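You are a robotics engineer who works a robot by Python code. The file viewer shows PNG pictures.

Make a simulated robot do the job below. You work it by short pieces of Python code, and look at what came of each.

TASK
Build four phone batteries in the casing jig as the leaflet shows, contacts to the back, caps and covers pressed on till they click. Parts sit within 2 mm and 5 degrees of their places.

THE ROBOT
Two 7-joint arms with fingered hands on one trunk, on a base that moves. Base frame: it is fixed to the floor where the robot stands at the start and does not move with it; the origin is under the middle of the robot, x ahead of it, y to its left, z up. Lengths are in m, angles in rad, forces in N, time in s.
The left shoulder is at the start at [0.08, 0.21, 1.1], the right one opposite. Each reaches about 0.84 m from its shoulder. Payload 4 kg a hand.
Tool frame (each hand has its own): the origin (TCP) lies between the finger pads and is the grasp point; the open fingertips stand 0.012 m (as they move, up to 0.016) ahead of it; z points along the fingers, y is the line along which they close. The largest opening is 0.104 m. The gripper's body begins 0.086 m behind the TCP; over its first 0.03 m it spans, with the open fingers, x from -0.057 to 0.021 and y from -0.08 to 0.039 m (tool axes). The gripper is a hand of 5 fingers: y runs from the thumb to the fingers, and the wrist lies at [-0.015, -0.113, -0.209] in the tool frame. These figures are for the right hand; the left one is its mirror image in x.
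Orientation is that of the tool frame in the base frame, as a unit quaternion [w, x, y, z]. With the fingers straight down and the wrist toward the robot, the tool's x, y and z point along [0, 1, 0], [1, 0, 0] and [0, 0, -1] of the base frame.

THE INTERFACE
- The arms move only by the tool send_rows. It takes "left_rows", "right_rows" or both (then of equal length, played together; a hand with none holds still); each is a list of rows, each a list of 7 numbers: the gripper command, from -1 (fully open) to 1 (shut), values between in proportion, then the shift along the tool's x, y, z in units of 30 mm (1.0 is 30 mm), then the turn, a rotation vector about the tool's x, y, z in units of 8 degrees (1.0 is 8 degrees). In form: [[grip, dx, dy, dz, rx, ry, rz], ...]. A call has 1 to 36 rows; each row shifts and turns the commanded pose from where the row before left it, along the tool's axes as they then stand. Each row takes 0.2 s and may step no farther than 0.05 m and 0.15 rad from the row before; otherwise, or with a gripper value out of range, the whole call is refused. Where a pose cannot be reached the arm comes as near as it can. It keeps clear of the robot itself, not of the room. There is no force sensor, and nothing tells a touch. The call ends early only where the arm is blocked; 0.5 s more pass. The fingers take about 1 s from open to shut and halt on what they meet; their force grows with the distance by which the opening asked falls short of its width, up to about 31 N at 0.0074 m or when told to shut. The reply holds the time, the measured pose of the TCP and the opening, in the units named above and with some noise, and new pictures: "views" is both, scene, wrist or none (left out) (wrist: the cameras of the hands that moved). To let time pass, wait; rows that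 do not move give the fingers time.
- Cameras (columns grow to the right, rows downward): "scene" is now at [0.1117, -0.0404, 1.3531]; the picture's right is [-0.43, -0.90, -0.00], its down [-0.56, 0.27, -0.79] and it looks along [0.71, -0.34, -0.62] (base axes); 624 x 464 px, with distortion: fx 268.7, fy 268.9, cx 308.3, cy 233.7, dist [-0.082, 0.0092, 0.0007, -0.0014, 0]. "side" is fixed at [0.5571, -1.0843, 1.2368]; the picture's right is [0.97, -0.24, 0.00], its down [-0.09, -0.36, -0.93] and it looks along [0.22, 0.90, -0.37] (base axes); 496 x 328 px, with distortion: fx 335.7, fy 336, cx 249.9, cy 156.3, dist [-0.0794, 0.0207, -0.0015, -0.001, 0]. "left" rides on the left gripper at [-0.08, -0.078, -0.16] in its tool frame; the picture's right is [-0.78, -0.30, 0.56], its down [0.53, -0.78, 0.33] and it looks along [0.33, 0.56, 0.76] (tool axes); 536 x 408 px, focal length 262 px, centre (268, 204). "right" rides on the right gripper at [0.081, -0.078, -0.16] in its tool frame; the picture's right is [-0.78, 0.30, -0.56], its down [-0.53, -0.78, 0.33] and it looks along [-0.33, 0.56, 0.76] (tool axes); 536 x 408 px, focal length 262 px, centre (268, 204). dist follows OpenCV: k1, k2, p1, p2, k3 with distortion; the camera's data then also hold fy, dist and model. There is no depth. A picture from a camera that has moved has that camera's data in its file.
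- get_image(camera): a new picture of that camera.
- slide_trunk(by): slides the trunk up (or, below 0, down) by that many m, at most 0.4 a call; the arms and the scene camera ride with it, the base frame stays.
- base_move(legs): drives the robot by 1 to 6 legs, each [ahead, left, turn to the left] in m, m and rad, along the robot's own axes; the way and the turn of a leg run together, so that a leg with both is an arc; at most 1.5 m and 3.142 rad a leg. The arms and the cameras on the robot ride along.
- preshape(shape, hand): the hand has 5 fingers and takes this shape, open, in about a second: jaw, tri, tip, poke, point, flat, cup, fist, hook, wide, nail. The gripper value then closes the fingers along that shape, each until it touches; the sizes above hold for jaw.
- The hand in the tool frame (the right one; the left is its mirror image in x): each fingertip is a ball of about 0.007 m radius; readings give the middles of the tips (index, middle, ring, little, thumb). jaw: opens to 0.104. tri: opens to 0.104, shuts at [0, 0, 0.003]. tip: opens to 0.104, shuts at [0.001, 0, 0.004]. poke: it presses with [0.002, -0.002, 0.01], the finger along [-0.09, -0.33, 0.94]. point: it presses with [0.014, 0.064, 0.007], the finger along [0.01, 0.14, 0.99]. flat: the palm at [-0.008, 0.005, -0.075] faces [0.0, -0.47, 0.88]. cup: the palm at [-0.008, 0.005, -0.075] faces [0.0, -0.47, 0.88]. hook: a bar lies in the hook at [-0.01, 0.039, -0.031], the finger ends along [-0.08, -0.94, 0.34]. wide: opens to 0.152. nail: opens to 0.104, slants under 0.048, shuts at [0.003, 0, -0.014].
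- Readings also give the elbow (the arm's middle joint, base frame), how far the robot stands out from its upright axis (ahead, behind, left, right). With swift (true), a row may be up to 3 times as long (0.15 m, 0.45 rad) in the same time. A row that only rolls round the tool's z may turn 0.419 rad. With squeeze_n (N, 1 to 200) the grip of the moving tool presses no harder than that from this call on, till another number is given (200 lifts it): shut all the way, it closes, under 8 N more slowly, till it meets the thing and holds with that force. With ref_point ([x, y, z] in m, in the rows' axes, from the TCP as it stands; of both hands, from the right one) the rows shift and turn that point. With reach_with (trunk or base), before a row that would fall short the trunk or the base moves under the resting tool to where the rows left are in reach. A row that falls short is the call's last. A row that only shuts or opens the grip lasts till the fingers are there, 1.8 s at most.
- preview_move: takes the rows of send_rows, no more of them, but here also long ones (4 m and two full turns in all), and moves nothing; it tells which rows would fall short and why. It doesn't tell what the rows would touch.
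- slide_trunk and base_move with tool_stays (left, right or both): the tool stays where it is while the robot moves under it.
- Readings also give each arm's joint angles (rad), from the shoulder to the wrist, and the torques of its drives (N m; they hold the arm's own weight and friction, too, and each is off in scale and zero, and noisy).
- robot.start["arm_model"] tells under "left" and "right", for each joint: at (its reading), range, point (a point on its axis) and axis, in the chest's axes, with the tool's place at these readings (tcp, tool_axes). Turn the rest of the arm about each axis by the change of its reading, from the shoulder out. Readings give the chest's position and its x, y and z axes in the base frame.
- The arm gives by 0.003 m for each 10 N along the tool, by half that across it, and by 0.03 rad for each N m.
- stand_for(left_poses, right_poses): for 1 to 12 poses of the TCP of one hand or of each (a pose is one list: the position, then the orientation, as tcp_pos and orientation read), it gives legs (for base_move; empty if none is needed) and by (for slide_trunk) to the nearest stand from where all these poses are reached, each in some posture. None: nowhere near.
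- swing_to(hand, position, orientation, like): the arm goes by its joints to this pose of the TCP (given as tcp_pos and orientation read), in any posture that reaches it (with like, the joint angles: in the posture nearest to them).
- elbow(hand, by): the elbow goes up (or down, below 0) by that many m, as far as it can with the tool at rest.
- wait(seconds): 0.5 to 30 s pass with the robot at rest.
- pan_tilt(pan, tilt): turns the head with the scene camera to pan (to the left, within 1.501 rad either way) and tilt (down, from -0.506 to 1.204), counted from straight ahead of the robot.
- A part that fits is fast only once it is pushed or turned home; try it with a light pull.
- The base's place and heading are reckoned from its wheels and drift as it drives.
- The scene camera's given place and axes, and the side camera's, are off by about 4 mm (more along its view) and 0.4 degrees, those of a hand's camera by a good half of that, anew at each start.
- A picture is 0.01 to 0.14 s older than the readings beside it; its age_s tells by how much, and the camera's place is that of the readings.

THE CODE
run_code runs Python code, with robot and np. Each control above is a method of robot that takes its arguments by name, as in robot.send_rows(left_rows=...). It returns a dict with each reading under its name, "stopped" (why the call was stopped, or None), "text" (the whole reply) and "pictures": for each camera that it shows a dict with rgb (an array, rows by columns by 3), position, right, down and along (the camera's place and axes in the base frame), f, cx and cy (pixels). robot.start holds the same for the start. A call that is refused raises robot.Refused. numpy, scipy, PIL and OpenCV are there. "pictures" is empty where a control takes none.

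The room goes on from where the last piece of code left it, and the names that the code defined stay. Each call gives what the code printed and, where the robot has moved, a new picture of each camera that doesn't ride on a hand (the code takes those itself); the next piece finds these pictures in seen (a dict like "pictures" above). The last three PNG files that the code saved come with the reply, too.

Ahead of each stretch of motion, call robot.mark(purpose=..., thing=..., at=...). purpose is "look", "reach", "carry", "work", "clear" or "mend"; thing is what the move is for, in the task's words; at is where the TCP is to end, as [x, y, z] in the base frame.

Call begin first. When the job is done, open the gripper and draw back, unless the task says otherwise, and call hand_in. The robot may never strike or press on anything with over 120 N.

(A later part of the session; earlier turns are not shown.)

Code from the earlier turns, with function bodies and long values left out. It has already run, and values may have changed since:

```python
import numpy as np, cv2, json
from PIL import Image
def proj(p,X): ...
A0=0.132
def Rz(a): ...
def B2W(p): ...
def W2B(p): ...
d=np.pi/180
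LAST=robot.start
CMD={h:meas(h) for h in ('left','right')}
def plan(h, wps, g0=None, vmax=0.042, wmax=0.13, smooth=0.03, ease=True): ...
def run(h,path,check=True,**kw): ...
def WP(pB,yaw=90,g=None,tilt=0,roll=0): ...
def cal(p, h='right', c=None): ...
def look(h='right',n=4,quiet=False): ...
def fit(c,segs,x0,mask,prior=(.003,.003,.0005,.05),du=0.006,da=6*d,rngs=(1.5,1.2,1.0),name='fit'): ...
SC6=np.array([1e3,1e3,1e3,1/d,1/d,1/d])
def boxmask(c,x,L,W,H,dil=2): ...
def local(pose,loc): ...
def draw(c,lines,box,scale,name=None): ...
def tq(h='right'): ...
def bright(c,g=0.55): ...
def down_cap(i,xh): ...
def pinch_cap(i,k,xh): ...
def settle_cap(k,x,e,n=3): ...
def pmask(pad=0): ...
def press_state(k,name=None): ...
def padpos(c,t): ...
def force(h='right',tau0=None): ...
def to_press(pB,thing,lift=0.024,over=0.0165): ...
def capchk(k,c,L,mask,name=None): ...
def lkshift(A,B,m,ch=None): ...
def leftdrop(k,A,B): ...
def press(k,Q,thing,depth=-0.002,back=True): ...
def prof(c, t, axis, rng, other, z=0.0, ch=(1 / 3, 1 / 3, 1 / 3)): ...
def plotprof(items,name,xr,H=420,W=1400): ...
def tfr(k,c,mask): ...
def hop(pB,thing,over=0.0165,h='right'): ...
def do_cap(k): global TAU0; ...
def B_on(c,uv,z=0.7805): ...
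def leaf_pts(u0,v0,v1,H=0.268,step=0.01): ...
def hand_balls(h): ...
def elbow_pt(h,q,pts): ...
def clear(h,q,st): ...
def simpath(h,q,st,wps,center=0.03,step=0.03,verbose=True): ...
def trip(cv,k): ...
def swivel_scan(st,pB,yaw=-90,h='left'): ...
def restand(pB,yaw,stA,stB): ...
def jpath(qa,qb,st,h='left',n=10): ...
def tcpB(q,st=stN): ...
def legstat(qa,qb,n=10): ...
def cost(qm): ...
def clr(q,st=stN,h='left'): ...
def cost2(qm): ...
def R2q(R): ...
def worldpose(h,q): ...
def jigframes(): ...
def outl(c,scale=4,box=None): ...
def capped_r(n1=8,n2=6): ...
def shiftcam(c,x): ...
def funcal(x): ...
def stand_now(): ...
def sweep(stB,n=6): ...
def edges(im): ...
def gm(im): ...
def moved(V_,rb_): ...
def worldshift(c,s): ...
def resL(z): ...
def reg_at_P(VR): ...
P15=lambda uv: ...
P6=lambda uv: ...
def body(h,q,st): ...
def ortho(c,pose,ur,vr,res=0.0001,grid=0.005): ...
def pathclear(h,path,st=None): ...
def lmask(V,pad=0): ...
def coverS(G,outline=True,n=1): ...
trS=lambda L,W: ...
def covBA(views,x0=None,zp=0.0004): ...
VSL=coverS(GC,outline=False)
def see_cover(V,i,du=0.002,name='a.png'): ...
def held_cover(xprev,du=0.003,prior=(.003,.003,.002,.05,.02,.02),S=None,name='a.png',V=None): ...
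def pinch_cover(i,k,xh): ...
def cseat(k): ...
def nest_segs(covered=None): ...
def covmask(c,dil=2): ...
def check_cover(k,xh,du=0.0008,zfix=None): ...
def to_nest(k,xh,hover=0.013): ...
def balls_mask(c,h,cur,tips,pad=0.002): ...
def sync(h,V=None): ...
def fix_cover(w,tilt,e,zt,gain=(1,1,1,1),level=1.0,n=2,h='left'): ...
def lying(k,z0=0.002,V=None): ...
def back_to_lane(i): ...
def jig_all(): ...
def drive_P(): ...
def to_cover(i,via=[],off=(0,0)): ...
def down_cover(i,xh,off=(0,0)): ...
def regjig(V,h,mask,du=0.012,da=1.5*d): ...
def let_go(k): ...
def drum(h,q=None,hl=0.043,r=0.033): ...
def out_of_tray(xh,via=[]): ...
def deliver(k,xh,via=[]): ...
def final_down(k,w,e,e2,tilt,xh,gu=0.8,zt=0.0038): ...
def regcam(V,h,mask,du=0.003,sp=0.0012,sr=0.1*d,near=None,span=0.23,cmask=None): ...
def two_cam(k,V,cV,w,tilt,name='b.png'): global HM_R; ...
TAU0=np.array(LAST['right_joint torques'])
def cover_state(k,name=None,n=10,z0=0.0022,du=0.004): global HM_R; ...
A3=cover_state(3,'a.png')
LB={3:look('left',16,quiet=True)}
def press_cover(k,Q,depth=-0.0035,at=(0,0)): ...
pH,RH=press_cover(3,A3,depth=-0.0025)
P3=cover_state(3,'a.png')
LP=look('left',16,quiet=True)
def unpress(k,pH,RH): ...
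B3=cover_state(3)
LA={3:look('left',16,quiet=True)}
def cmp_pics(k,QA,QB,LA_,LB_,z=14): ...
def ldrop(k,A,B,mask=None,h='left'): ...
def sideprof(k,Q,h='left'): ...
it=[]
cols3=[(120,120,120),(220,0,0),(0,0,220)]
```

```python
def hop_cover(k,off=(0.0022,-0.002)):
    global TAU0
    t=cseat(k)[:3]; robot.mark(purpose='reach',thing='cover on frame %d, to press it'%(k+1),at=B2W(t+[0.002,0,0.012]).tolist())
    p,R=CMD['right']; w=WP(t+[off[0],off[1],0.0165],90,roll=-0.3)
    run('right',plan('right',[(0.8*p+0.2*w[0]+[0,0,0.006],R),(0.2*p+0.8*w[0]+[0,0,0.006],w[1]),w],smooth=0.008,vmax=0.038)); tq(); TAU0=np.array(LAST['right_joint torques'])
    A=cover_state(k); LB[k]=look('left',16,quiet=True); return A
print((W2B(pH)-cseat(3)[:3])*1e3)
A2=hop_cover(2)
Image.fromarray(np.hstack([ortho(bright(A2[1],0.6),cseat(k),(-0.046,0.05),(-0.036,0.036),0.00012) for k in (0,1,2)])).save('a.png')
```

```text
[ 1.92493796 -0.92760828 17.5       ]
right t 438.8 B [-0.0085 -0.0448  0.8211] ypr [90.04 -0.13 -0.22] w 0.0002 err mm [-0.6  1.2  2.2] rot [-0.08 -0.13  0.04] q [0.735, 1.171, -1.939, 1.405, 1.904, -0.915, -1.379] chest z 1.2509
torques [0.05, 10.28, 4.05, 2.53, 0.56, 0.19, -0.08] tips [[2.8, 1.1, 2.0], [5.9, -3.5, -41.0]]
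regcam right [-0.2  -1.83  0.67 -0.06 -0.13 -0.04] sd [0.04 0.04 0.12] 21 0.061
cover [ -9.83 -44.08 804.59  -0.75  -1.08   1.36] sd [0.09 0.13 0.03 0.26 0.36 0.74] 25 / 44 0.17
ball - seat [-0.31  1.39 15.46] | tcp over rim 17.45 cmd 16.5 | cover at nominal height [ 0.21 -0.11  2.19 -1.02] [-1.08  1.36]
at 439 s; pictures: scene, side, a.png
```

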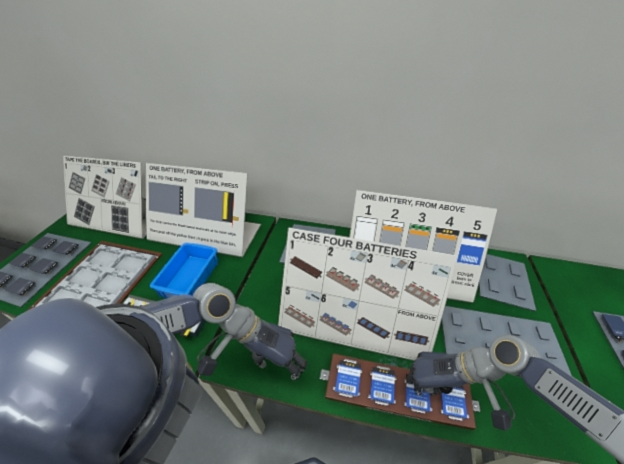

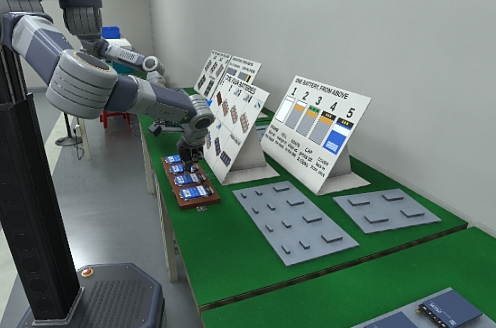

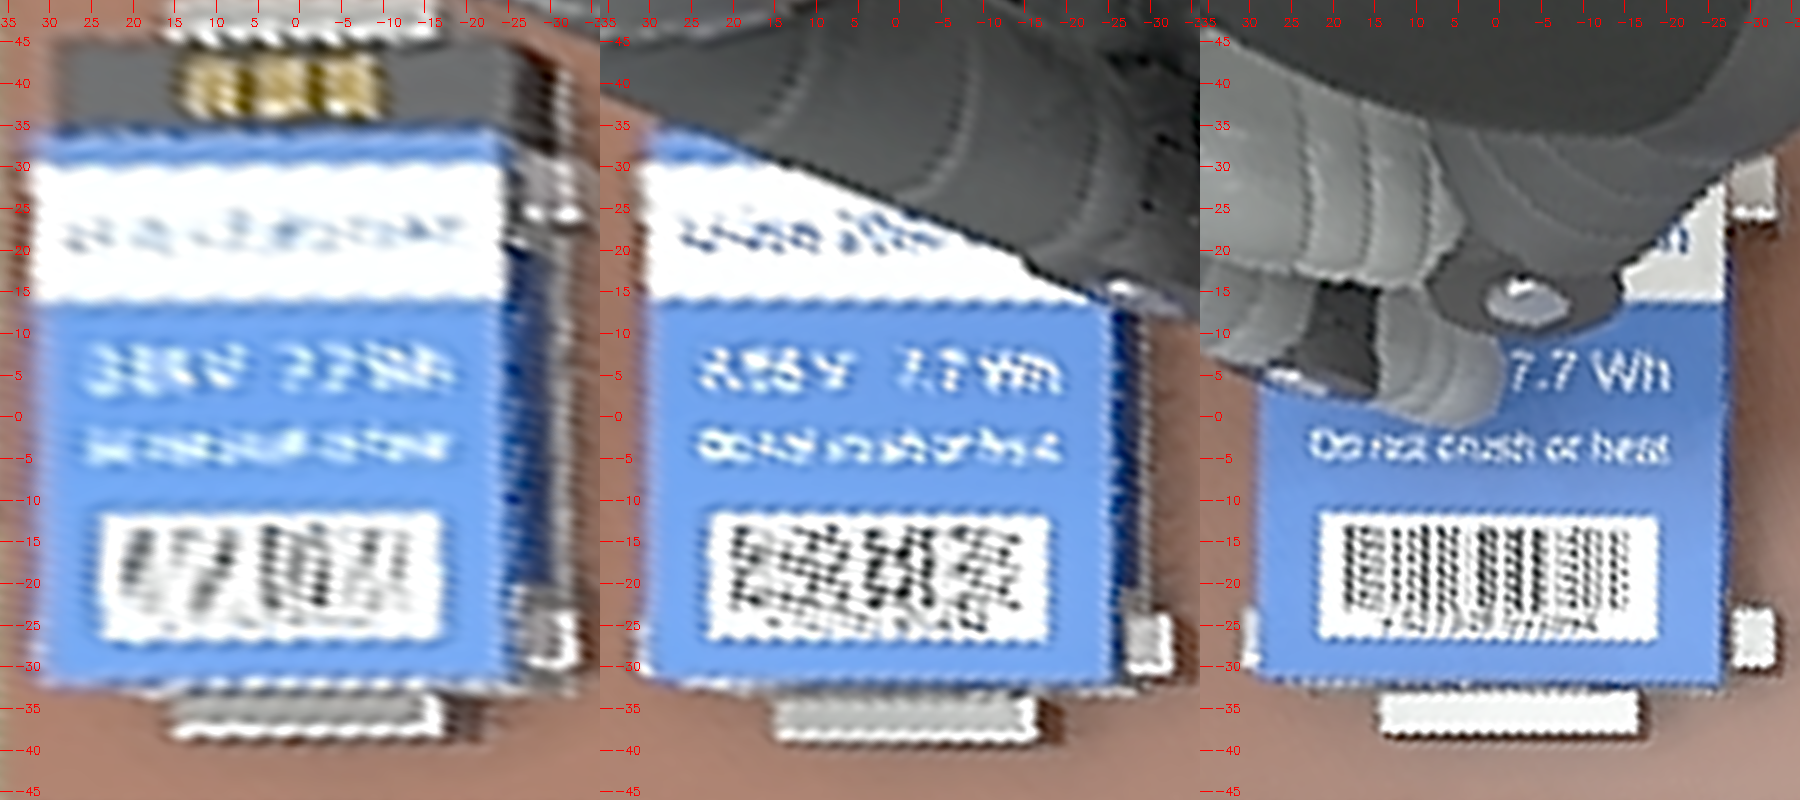

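```python
def do_cover(k,A,z=12,depth=-0.0025):
    e=A[3]-A[2][:3]; assert abs(e[0])<0.004 and abs(e[1])<0.005 and e[2]>0.0105
    pH,RH=press_cover(k,A,depth=depth); P=cover_state(k); LPk=look('left',12,quiet=True)
    unpress(k,pH,RH); Bk=cover_state(k); LA[k]=look('left',16,quiet=True); ldrop(k,LB[k],LA[k])
    cmp_pics(k,A,Bk,LB[k],LA[k],z)
    Image.fromarray(np.vstack([ortho(bright(Q[1],0.6),cseat(k),(-0.042,-0.020),(-0.036,0.036),0.00007) for Q in (A,P,Bk)])).save('c.png')
    return P,Bk,LPk
P2_,B2_,LP2=do_cover(2,A2); ldrop(1,LB[2],LA[2])
```

```text
right t 440.1 B [-0.0062 -0.0432  0.8131] ypr [89.91 -0.08 -1.14] w 0.0002 err mm [ 1.3  6.5 14.2] rot [ 0.84 -0.08 -0.09] q [0.731, 1.138, -1.927, 1.367, 1.911, -0.923, -1.417] chest z 1.251
torques [1.19, 8.39, -4.66, -3.19, -3.04, -0.34, -0.4] tips [[3.1, -3.4, 2.4], [5.9, -3.5, -41.0]]
force on the thing (u,v,z) [ -0.6  -5.3 -26.8] resid [-0.66  0.73 -0.48  0.51 -0.08  0.03 -0.04]
regcam right [-1.03 -1.18 -0.15  0.01 -0.08 -0.01] sd [0.03 0.05 0.1 ] 23 0.09
cover [-10.24 -45.57 804.59  -1.11  -2.44   3.53] sd [0.1  0.19 0.05 0.33 0.52 0.76] 25 / 44 0.226
ball - seat [ 1.17 -1.52  8.16] | tcp over rim 10.63 cmd -3.45 | cover at nominal height [-0.2  -1.6   2.19 -1.38] [-2.44  3.53]
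right t 441.2 B [-0.0074 -0.0458  0.8205] ypr [89.91 -0.24 -0.21] w 0.0002 err mm [0.1 1.8 1.6] rot [-0.09 -0.24 -0.09] q [0.738, 1.175, -1.937, 1.405, 1.911, -0.918, -1.384] chest z 1.2496
regcam right [-0.36 -0.84  0.53  0.02 -0.04 -0.05] sd [0.04 0.05 0.16] 16 0.075
cover [-10.17 -45.71 804.59  -1.19  -2.58   3.67] sd [0.1  0.18 0.04 0.32 0.51 0.74] 25 / 44 0.212
ball - seat [ 0.39  0.07 13.35] | tcp over rim 17.85 cmd 16.5 | cover at nominal height [-0.13 -1.74  2.19 -1.46] [-2.58  3.67]
  cover 3 bar 194 px [0.33 0.77] as (du,dz) [ 0.53 -1.34]
  cover 3 band 200 px [0.42 0.7 ] as (du,dz) [ 0.45 -1.4 ]
  cover 3 pads 62 px [0.1  0.11] as (du,dz) [ 0.05 -0.26]
cover 3 against its cap (du,dz): bar [ 0.48 -1.08] band [ 0.41 -1.14]
  cover 2 bar 283 px [0.01 0.29] as (du,dz) [ 0.31 -0.37]
  cover 2 band 257 px [0.04 0.28] as (du,dz) [ 0.32 -0.41]
  cover 2 pads 80 px [0.03 0.26] as (du,dz) [ 0.34 -0.38]
cover 2 against its cap (du,dz): bar [-0.03  0.01] band [-0.02 -0.03]
at 441 s; pictures: scene, side, a.png, b.png, c.png
```

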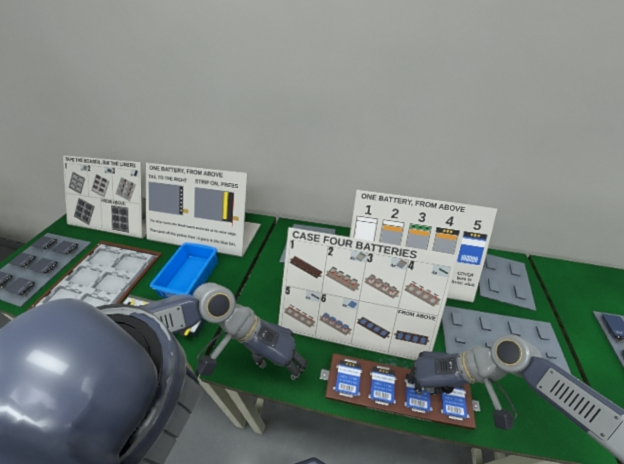

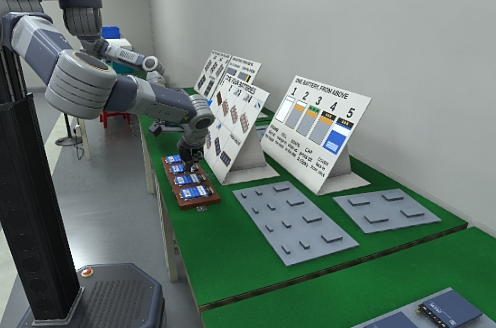

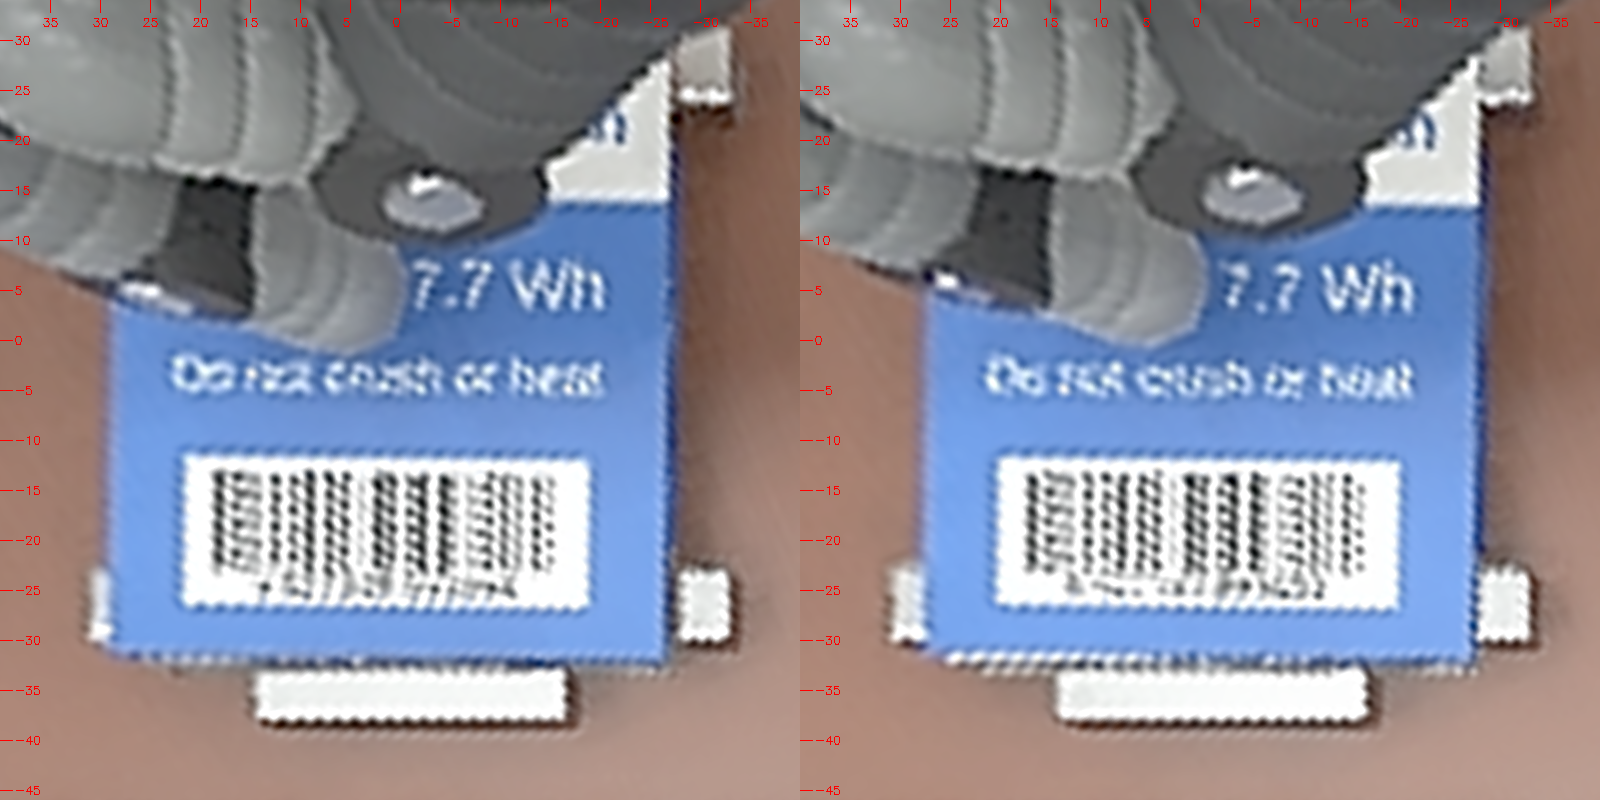

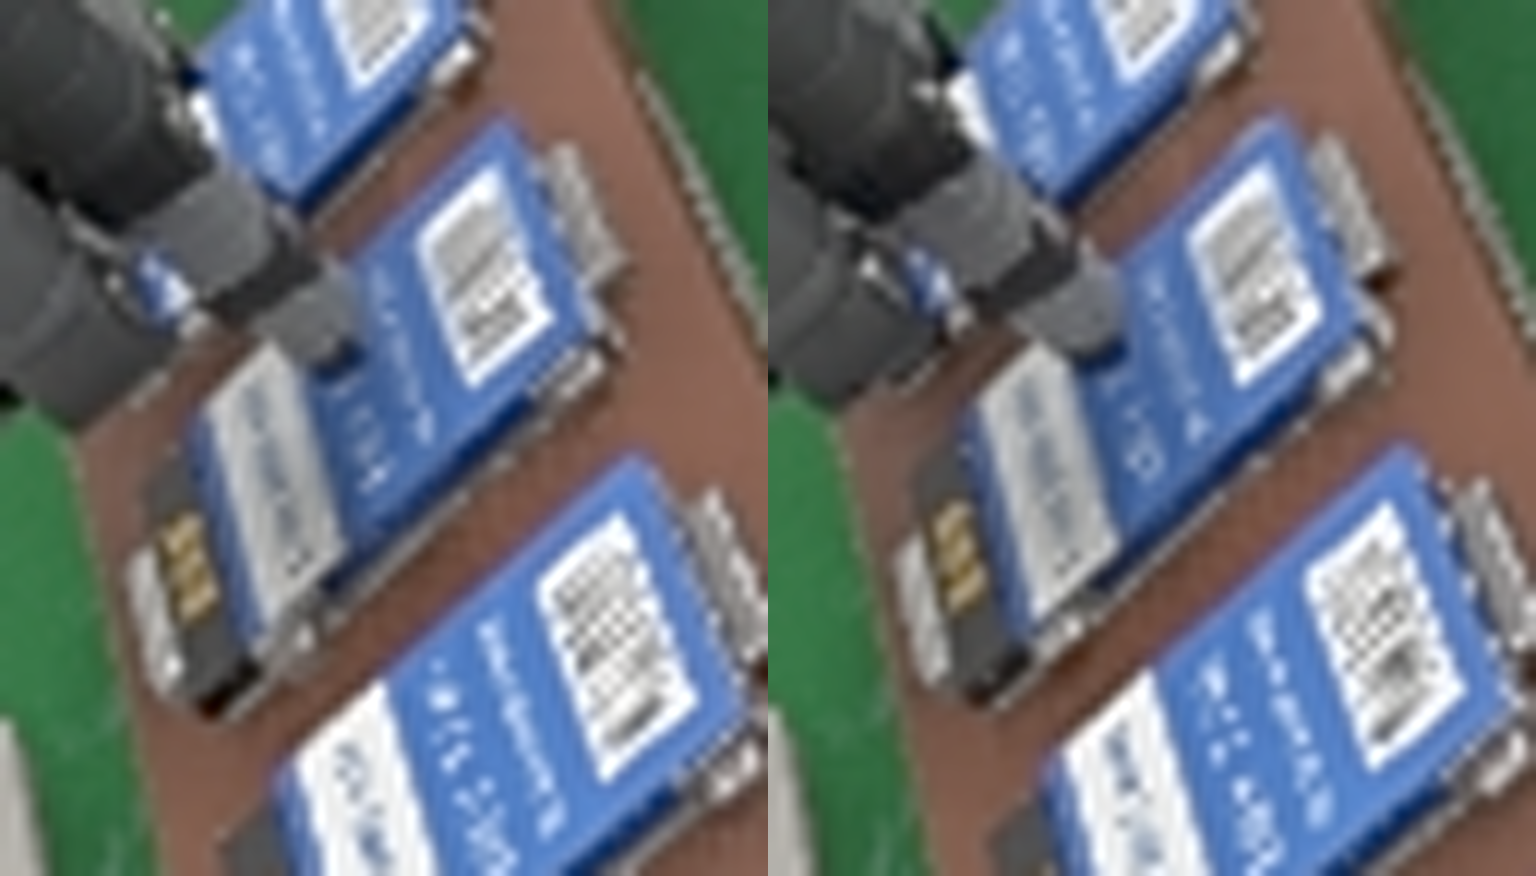

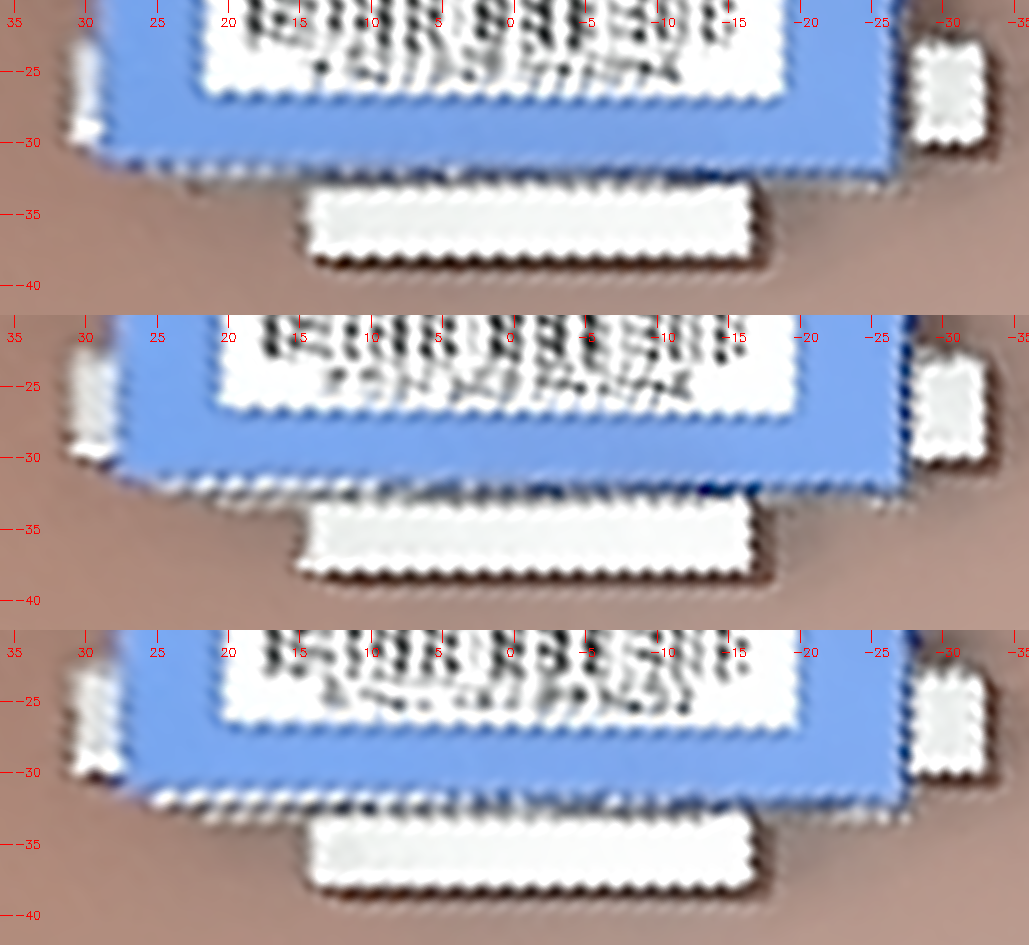

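```python
A1=hop_cover(1,off=(0.0016,-0.001))
Image.fromarray(np.hstack([ortho(bright(Q[1],0.6),cseat(0)+[0,0,0.0022,0],(-0.046,0.05),(-0.036,0.036),0.00012) for Q in (B2_,A1)])).save('a.png')
for Q in (B3,A2,B2_,A1):
    for k in (0,1):
        x,i=fit(Q[1],VSL,np.r_[cseat(k)+[0,0,0.0022,0],0,0],pmask(0),prior=(.002,.002,.00003,.03,.002,.002),du=0.002,da=1*d,name='cover%d'%k,rngs=(1.3,1.0)); print('    ',((x[:4]-cseat(k))*SC6[:4]).round(2))
```

```text
right t 442.4 B [-0.0063  0.04    0.8203] ypr [89.91 -0.12 -0.11] w 0.0002 err mm [1.6 0.7 1.4] rot [-0.19 -0.12 -0.09] q [0.525, 1.173, -1.95, 1.443, 1.826, -0.775, -1.133] chest z 1.2491
torques [-0.01, 10.39, 4.17, 2.41, 0.35, 0.48, -0.07] tips [[3.4, 1.4, 3.0], [5.9, -3.5, -41.0]]
regcam right [-0.12 -1.07 -0.21 -0.08  0.   -0.02] sd [0.04 0.05 0.14] 17 0.073
cover [ -9.25  40.33 804.59  -0.46  -0.87   0.86] sd [0.11 0.16 0.04 0.26 0.39 0.95] 25 / 44 0.177
ball - seat [-0.38  2.27 15.08] | tcp over rim 18.08 cmd 16.5 | cover at nominal height [ 0.21  0.09  2.19 -0.74] [-0.87  0.86]
cover0 [-10.29 124.91 804.6    0.6   -0.06   1.15] sd [0.03 0.15 0.02 0.13 0.08 0.14] 44 / 44 0.103
     [ 0.25 -0.21  2.2   0.56]
cover1 [ -9.22  40.35 804.6   -0.02  -0.04   1.  ] sd [0.03 0.11 0.02 0.11 0.07 0.12] 44 / 44 0.088
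     [ 0.24  0.1   2.2  -0.3 ]
cover0 [-10.24 125.24 804.6    0.54  -0.03   1.05] sd [0.03 0.11 0.02 0.11 0.07 0.12] 44 / 44 0.091
     [0.3  0.12 2.2  0.5 ]
cover1 [ -9.27  40.27 804.59  -0.26  -0.11   1.3 ] sd [0.02 0.09 0.02 0.11 0.09 0.17] 35 / 44 0.066
     [ 0.19  0.03  2.19 -0.54]
cover0 [-10.27 123.9  804.6    0.41  -0.12   1.53] sd [0.03 0.12 0.02 0.12 0.1  0.13] 44 / 44 0.105
     [ 0.27 -1.22  2.2   0.37]
cover1 [ -9.3   39.64 804.59  -0.41  -0.35   1.72] sd [0.03 0.11 0.02 0.14 0.18 0.18] 36 / 44 0.106
     [ 0.16 -0.6   2.19 -0.69]
cover0 [-10.37 124.77 804.59   0.51  -0.23   1.53] sd [0.02 0.1  0.02 0.12 0.18 0.15] 37 / 44 0.103
     [ 0.18 -0.35  2.19  0.47]
cover1 [ -9.16  40.51 804.59  -0.33  -0.14   0.03] sd [0.08 0.18 0.05 0.4  0.3  0.19] 25 / 44 0.247
     [ 0.29  0.26  2.19 -0.61]
at 442 s; pictures: scene, side, a.png
```

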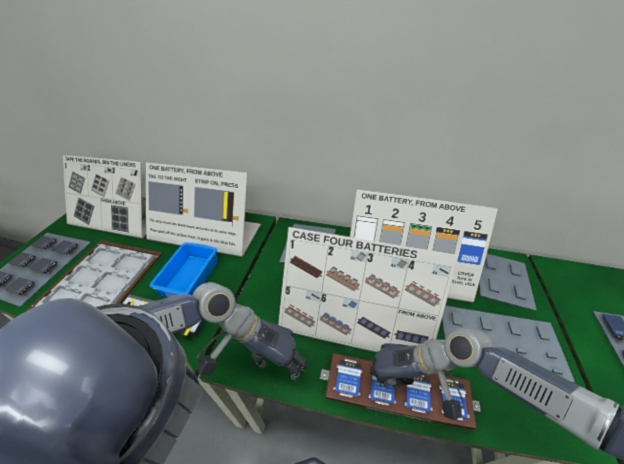

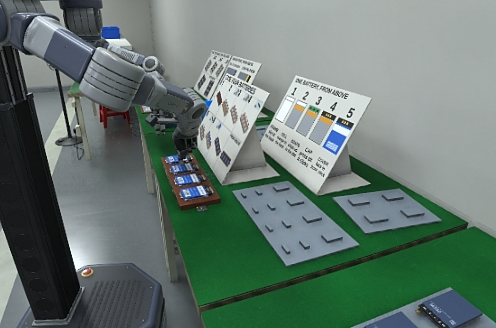

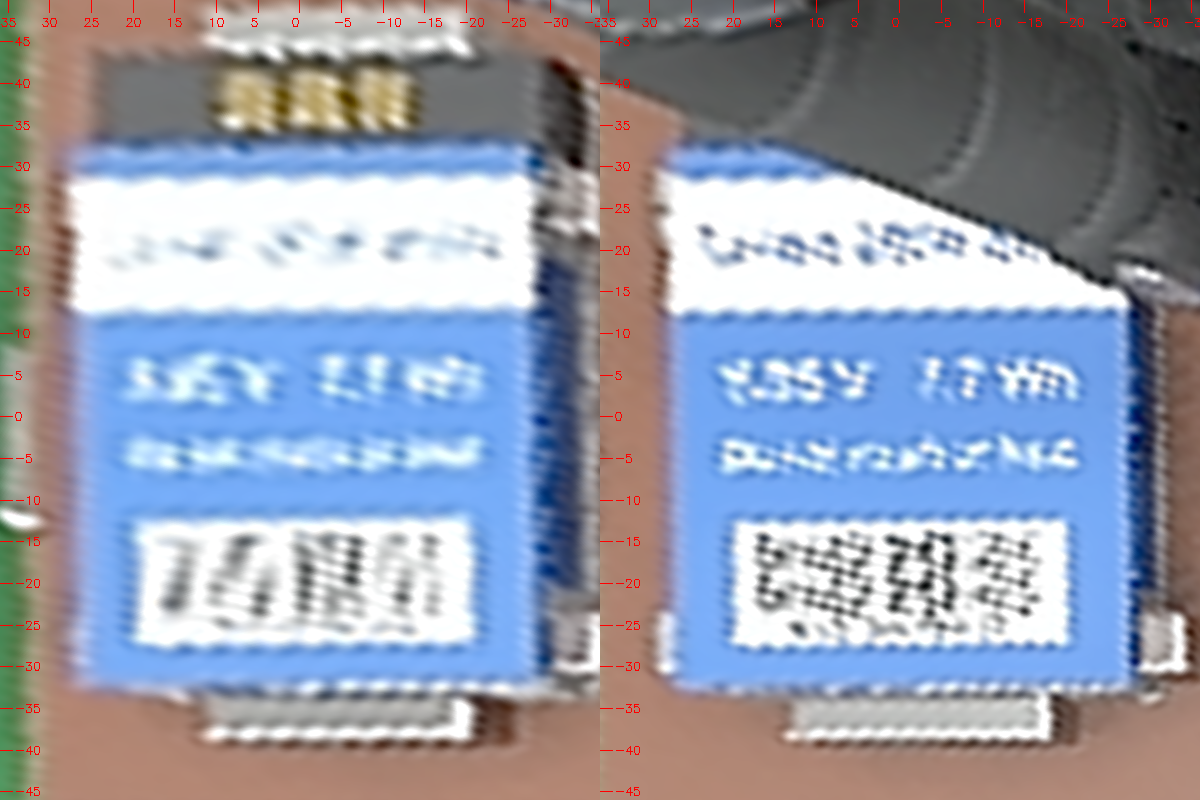

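```python
def do_cover(k,A,z=12,depth=-0.0025):
    e=A[3]-A[2][:3]; assert abs(e[0])<0.004 and abs(e[1])<0.005 and e[2]>0.0105
    pH,RH=press_cover(k,A,depth=depth,at=(0,0.0018)); P=cover_state(k); LPk=look('left',12,quiet=True)
    unpress(k,pH,RH); Bk=cover_state(k); LA[k]=look('left',16,quiet=True); ldrop(k,LB[k],LA[k],mask=lmask(LA[k],2))
    cmp_pics(k,A,Bk,LB[k],LA[k],z)
    Image.fromarray(np.vstack([ortho(bright(Q[1],0.6),cseat(k),(-0.042,-0.020),(-0.036,0.036),0.00007) for Q in (A,P,Bk)])).save('c.png')
    return P,Bk,LPk
P1_,B1_,LP1=do_cover(1,A1,z=10,depth=-0.003)
```

```text
right t 443.8 B [-0.0061  0.0449  0.8125] ypr [89.69 -0.07 -1.03] w 0.0002 err mm [ 1.4  8.4 14.7] rot [ 0.73 -0.07 -0.31] q [0.522, 1.136, -1.939, 1.408, 1.829, -0.775, -1.166] chest z 1.2493
torques [0.91, 8.17, -5.52, -3.24, -2.79, -1.06, -0.43] tips [[2.8, -3.8, 0.6], [5.9, -3.5, -41.0]]
force on the thing (u,v,z) [ -0.5  -5.2 -27.4] resid [-0.8   0.85 -0.51  0.69 -0.14  0.03 -0.07]
regcam right [-0.21 -1.18 -0.52 -0.06  0.02 -0.  ] sd [0.05 0.06 0.18] 15 0.055
cover [ -9.89  38.83 804.59  -0.8   -2.62   3.29] sd [0.09 0.16 0.04 0.31 0.49 0.6 ] 26 / 44 0.214
ball - seat [0.36 1.64 9.61] | tcp over rim 10.28 cmd -4.58 | cover at nominal height [-0.43 -1.42  2.19 -1.08] [-2.62  3.29]
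right t 444.8 B [-0.0081  0.0399  0.8205] ypr [89.91 -0.25 -0.33] w 0.0002 err mm [-0.7  1.5  1.6] rot [ 0.03 -0.25 -0.09] q [0.525, 1.169, -1.95, 1.442, 1.826, -0.773, -1.136] chest z 1.2502
regcam right [-0.9  -1.74 -0.24 -0.1  -0.01 -0.03] sd [0.04 0.04 0.11] 20 0.076
cover [ -9.5   39.33 804.59  -0.71  -2.23   3.01] sd [0.08 0.14 0.04 0.28 0.44 0.59] 26 / 44 0.196
ball - seat [ 1.39  2.48 15.51] | tcp over rim 18.21 cmd 16.5 | cover at nominal height [-0.04 -0.92  2.19 -0.99] [-2.23  3.01]
  cover 2 bar 272 px [0.19 0.89] as (du,dz) [ 0.82 -1.33]
  cover 2 band 268 px [0.27 0.87] as (du,dz) [ 0.88 -1.44]
  cover 2 pads 81 px [-0.11  0.08] as (du,dz) [0.22 0.02]
cover 2 against its cap (du,dz): bar [ 0.6  -1.35] band [ 0.66 -1.46]
at 445 s; pictures: scene, side, a.png, b.png, c.png
```

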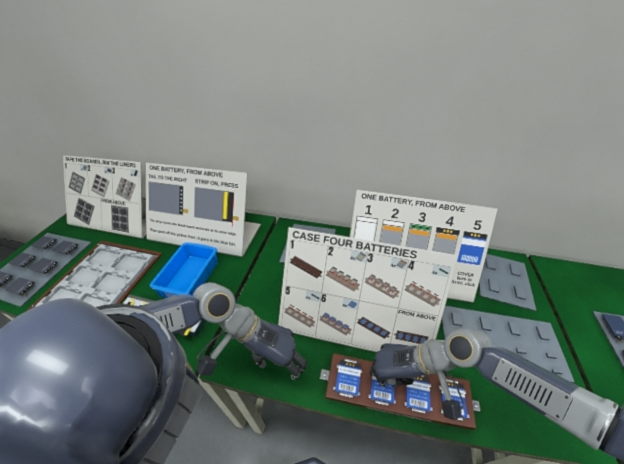

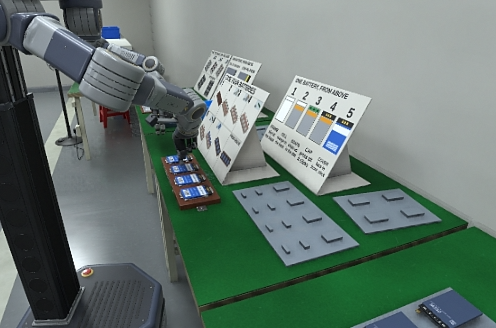

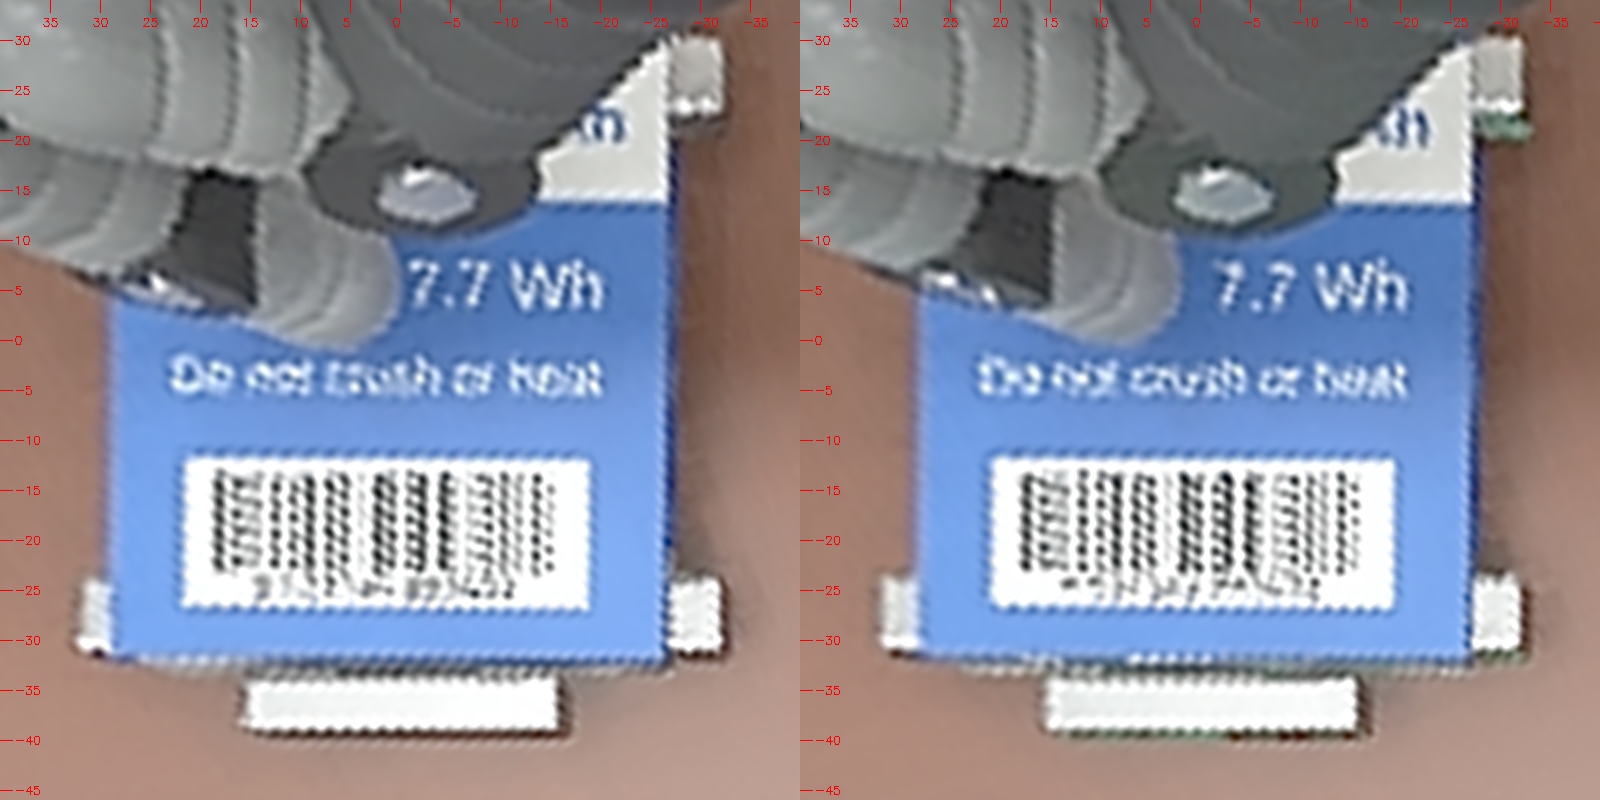

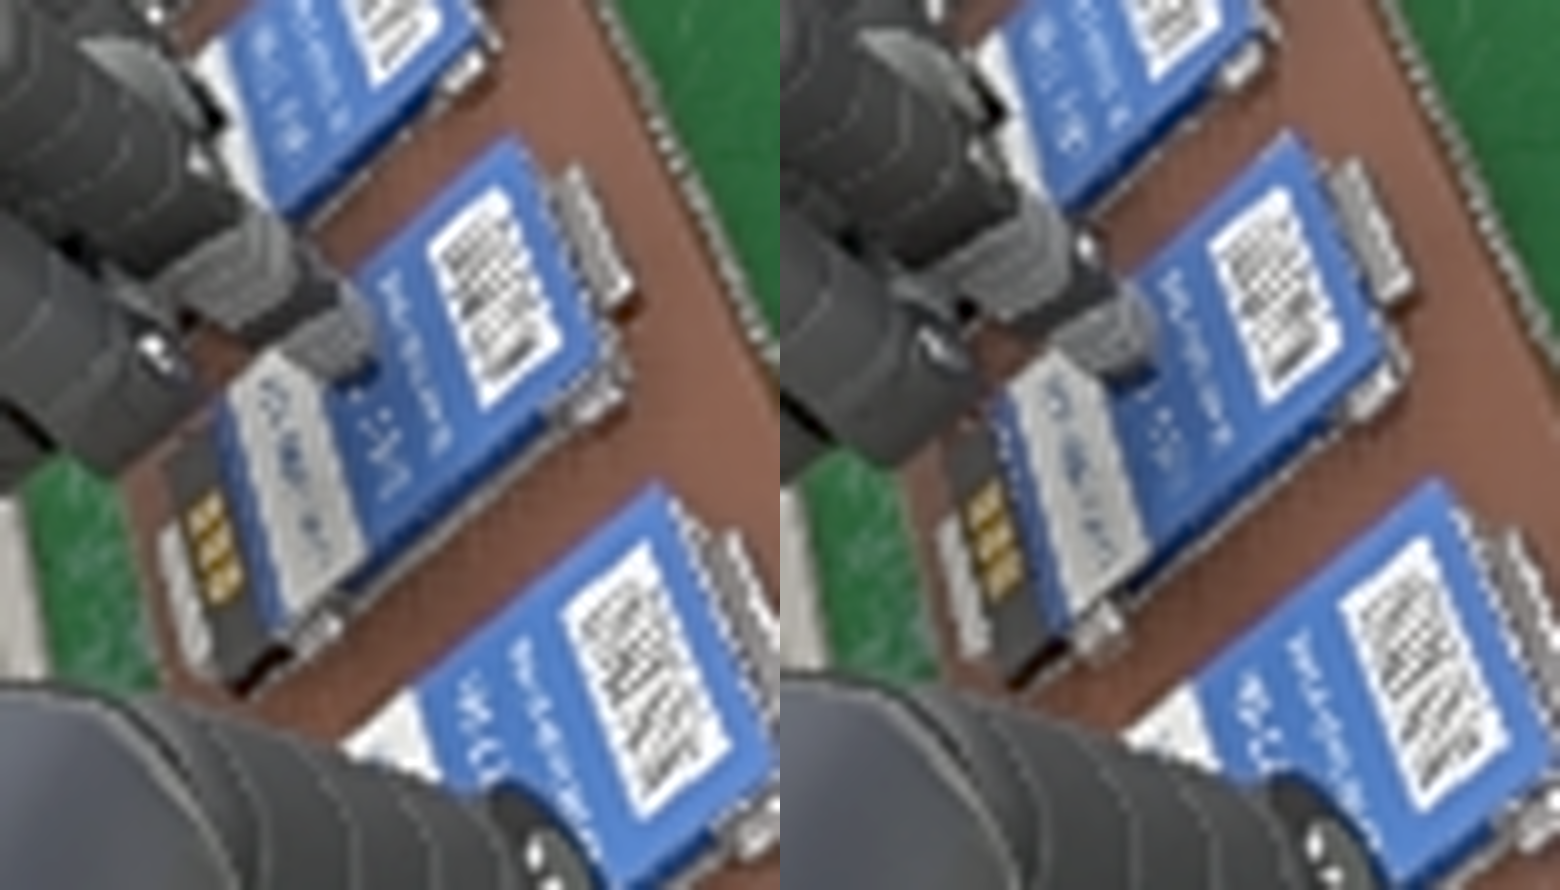

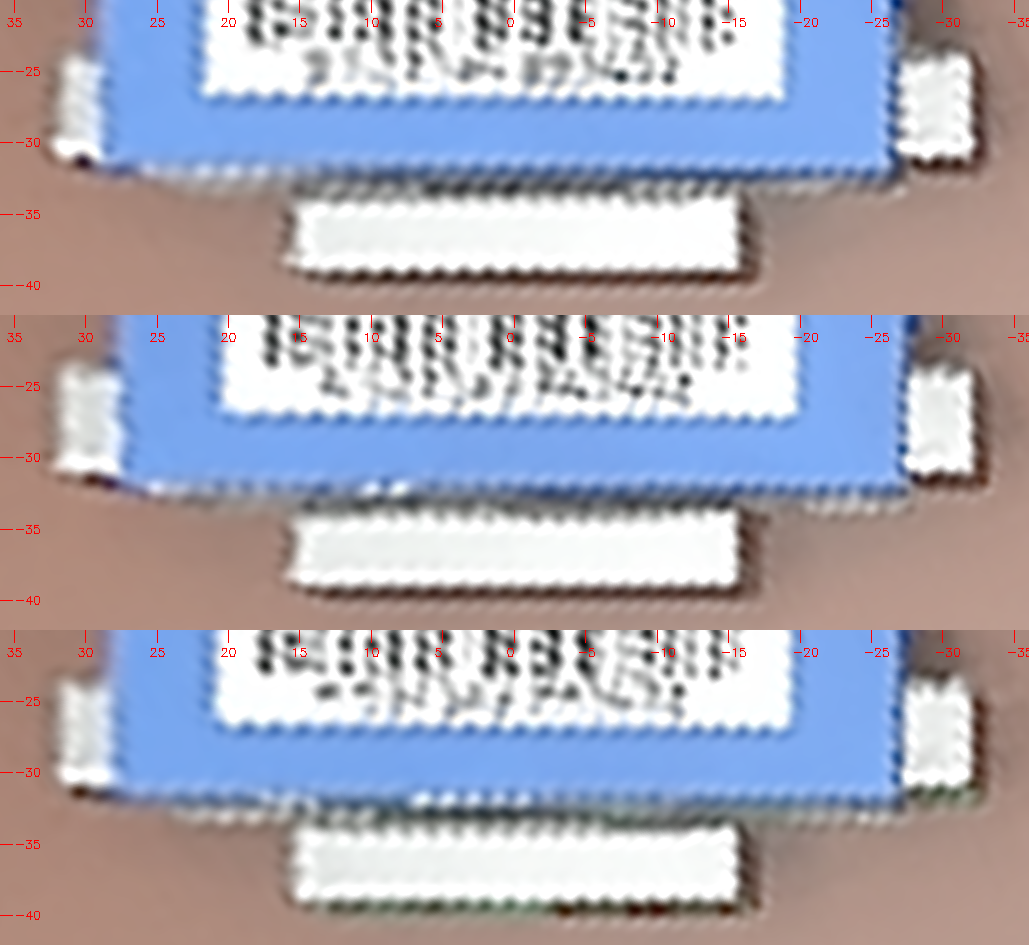

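```python
A0_=hop_cover(0,off=(0.0014,-0.001))
Image.fromarray(draw(bright(A0_[1],0.7),[],(100,60,400,360),4)).save('a.png')
```

```text
right t 446.1 B [-0.0062  0.1241  0.8219] ypr [89.91 -0.13 -0.22] w 0.0002 err mm [ 2.9 -0.   3. ] rot [-0.08 -0.13 -0.09] q [0.267, 1.18, -1.932, 1.398, 1.752, -0.67, -0.899] chest z 1.2497
torques [-0.05, 10.66, 4.32, 2.59, 0.29, 0.64, -0.08] tips [[2.5, -1.3, 3.2], [5.9, -3.5, -41.0]]
regcam right [-0.82 -2.27  0.61 -0.07 -0.01 -0.03] sd [0.04 0.03 0.14] 15 0.055
cover [-10.48 124.71 804.59   0.13  -1.54   1.99] sd [0.07 0.11 0.03 0.24 0.38 0.58] 26 / 44 0.171
ball - seat [ 2.51 -0.   15.38] | tcp over rim 18.59 cmd 16.5 | cover at nominal height [ 0.06 -0.41  2.19  0.09] [-1.54  1.99]
at 446 s; pictures: scene, side, a.png
```

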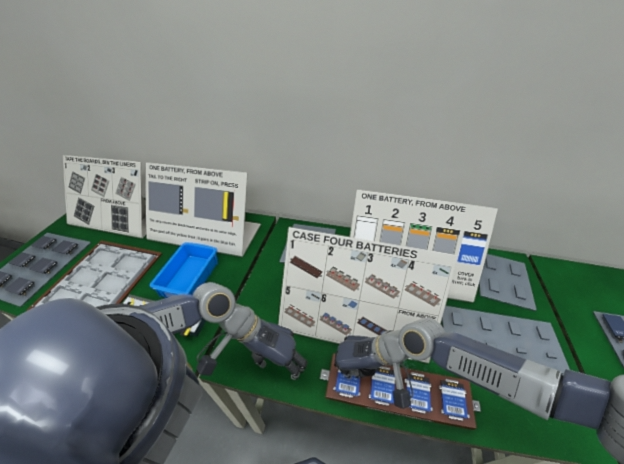

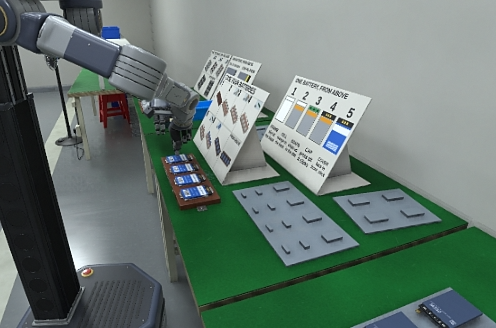

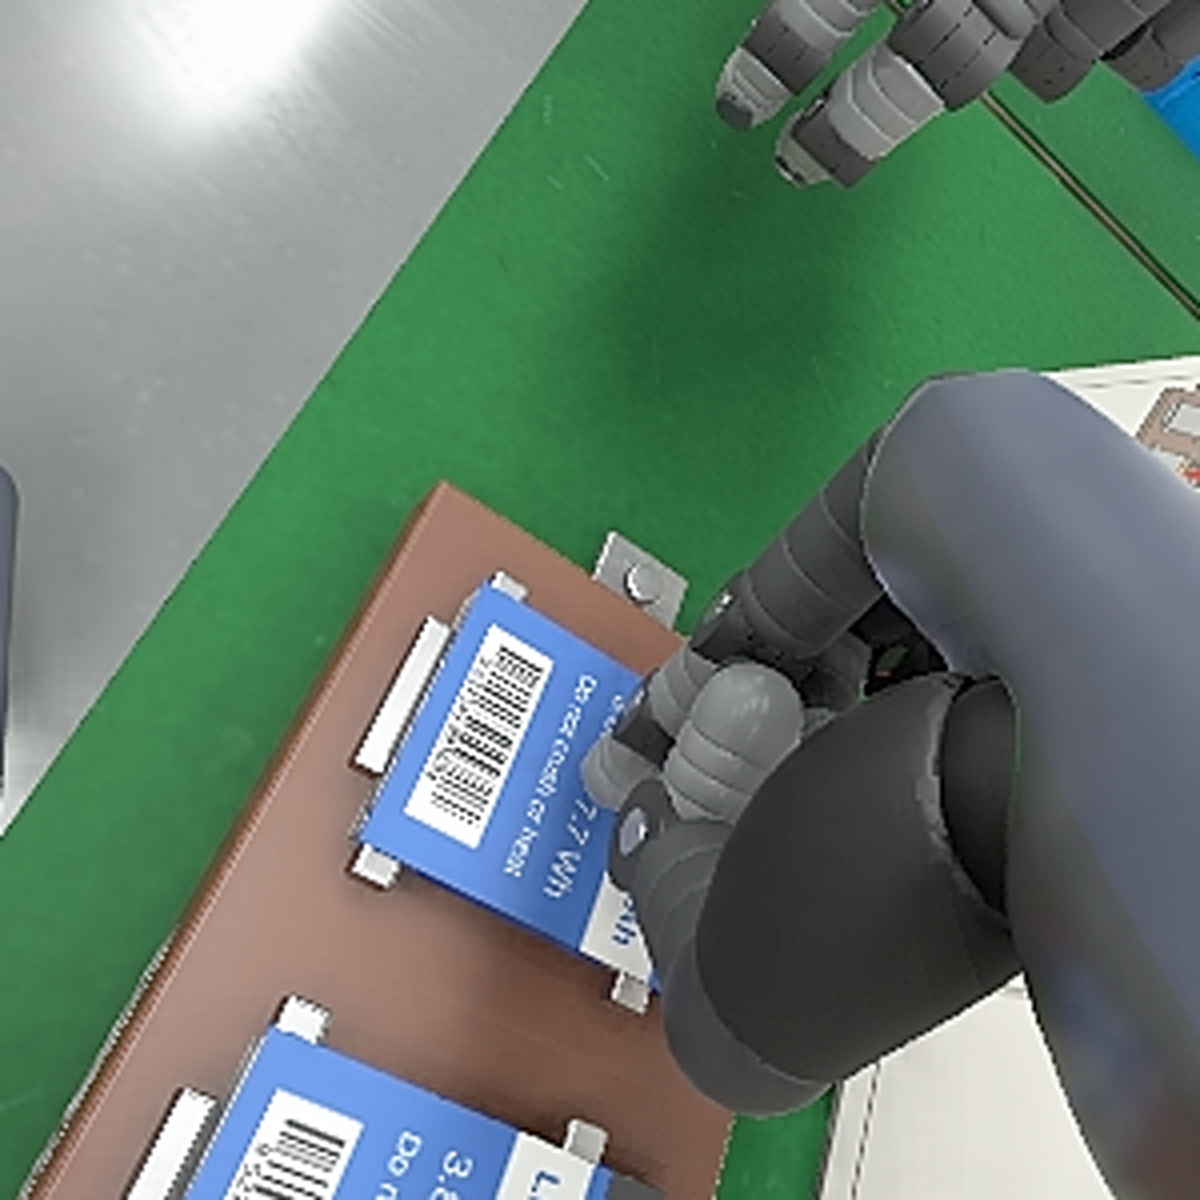

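```python
def do_cover0(k,A,z=8,depth=-0.003):
    e=A[3]-A[2][:3]; assert abs(e[0])<0.004 and abs(e[1])<0.005 and e[2]>0.0105
    pH,RH=press_cover(k,A,depth=depth,at=(0,0.0)); P=cover_state(k); LPk=look('left',12,quiet=True)
    unpress(k,pH,RH); Bk=cover_state(k); LA[k]=look('left',16,quiet=True)
    cmp_pics(k,A,Bk,LB[k],LA[k],z)
    Image.fromarray(np.vstack([ortho(bright(Q[1],0.6),cseat(k),(-0.042,-0.020),(-0.036,0.036),0.00007) for Q in (A,P,Bk)])).save('c.png')
    return P,Bk,LPk
P0_,B0_,LP0=do_cover0(0,A0_)
ldrop(0,LB[0],LA[0],mask=lmask(LA[0],2))
```

```text
right t 447.5 B [-0.0094  0.1277  0.813 ] ypr [89.68 -0.31 -1.24] w 0.0002 err mm [ 2.3  5.9 15.7] rot [ 0.94 -0.32 -0.32] q [0.276, 1.14, -1.93, 1.381, 1.745, -0.654, -0.927] chest z 1.2502
torques [0.25, 5.53, -6.42, -2.57, -2.06, -1.96, -0.4] tips [[2.9, -2.9, 2.0], [5.7, -4.1, -41.5]]
force on the thing (u,v,z) [ -1.5  -3.4 -29.5] resid [-0.54  0.41 -0.11  0.38 -0.14 -0.03 -0.06]
regcam right [-0.47 -1.49  1.68  0.05 -0.   -0.04] sd [0.1  0.06 0.36] 11 0.127
cover [-11.44 123.16 804.6   -0.58  -3.51   4.64] sd [0.11 0.2  0.05 0.36 0.56 0.67] 25 / 44 0.225
ball - seat [-0.87  0.78  6.99] | tcp over rim 9.06 cmd -5.09 | cover at nominal height [-0.89 -1.96  2.2  -0.62] [-3.51  4.64]
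right t 448.5 B [-0.0132  0.125   0.8205] ypr [89.91 -0.13 -0.22] w 0.0002 err mm [-1.5  1.2  1.6] rot [-0.08 -0.13 -0.09] q [0.278, 1.171, -1.946, 1.417, 1.73, -0.656, -0.88] chest z 1.2524
regcam right [-0.16 -1.76  0.58 -0.04 -0.   -0.02] sd [0.06 0.04 0.18] 13 0.087
cover [-11.09 123.85 804.6   -0.41  -2.89   3.46] sd [0.11 0.18 0.04 0.34 0.54 0.73] 25 / 44 0.218
ball - seat [-3.31  2.74 14.36] | tcp over rim 18.06 cmd 16.5 | cover at nominal height [-0.55 -1.27  2.2  -0.45] [-2.89  3.46]
  cover 1 bar 357 px [0.23 0.73] as (du,dz) [ 0.6  -1.21]
at 449 s; pictures: scene, side, a.png, b.png, c.png
```

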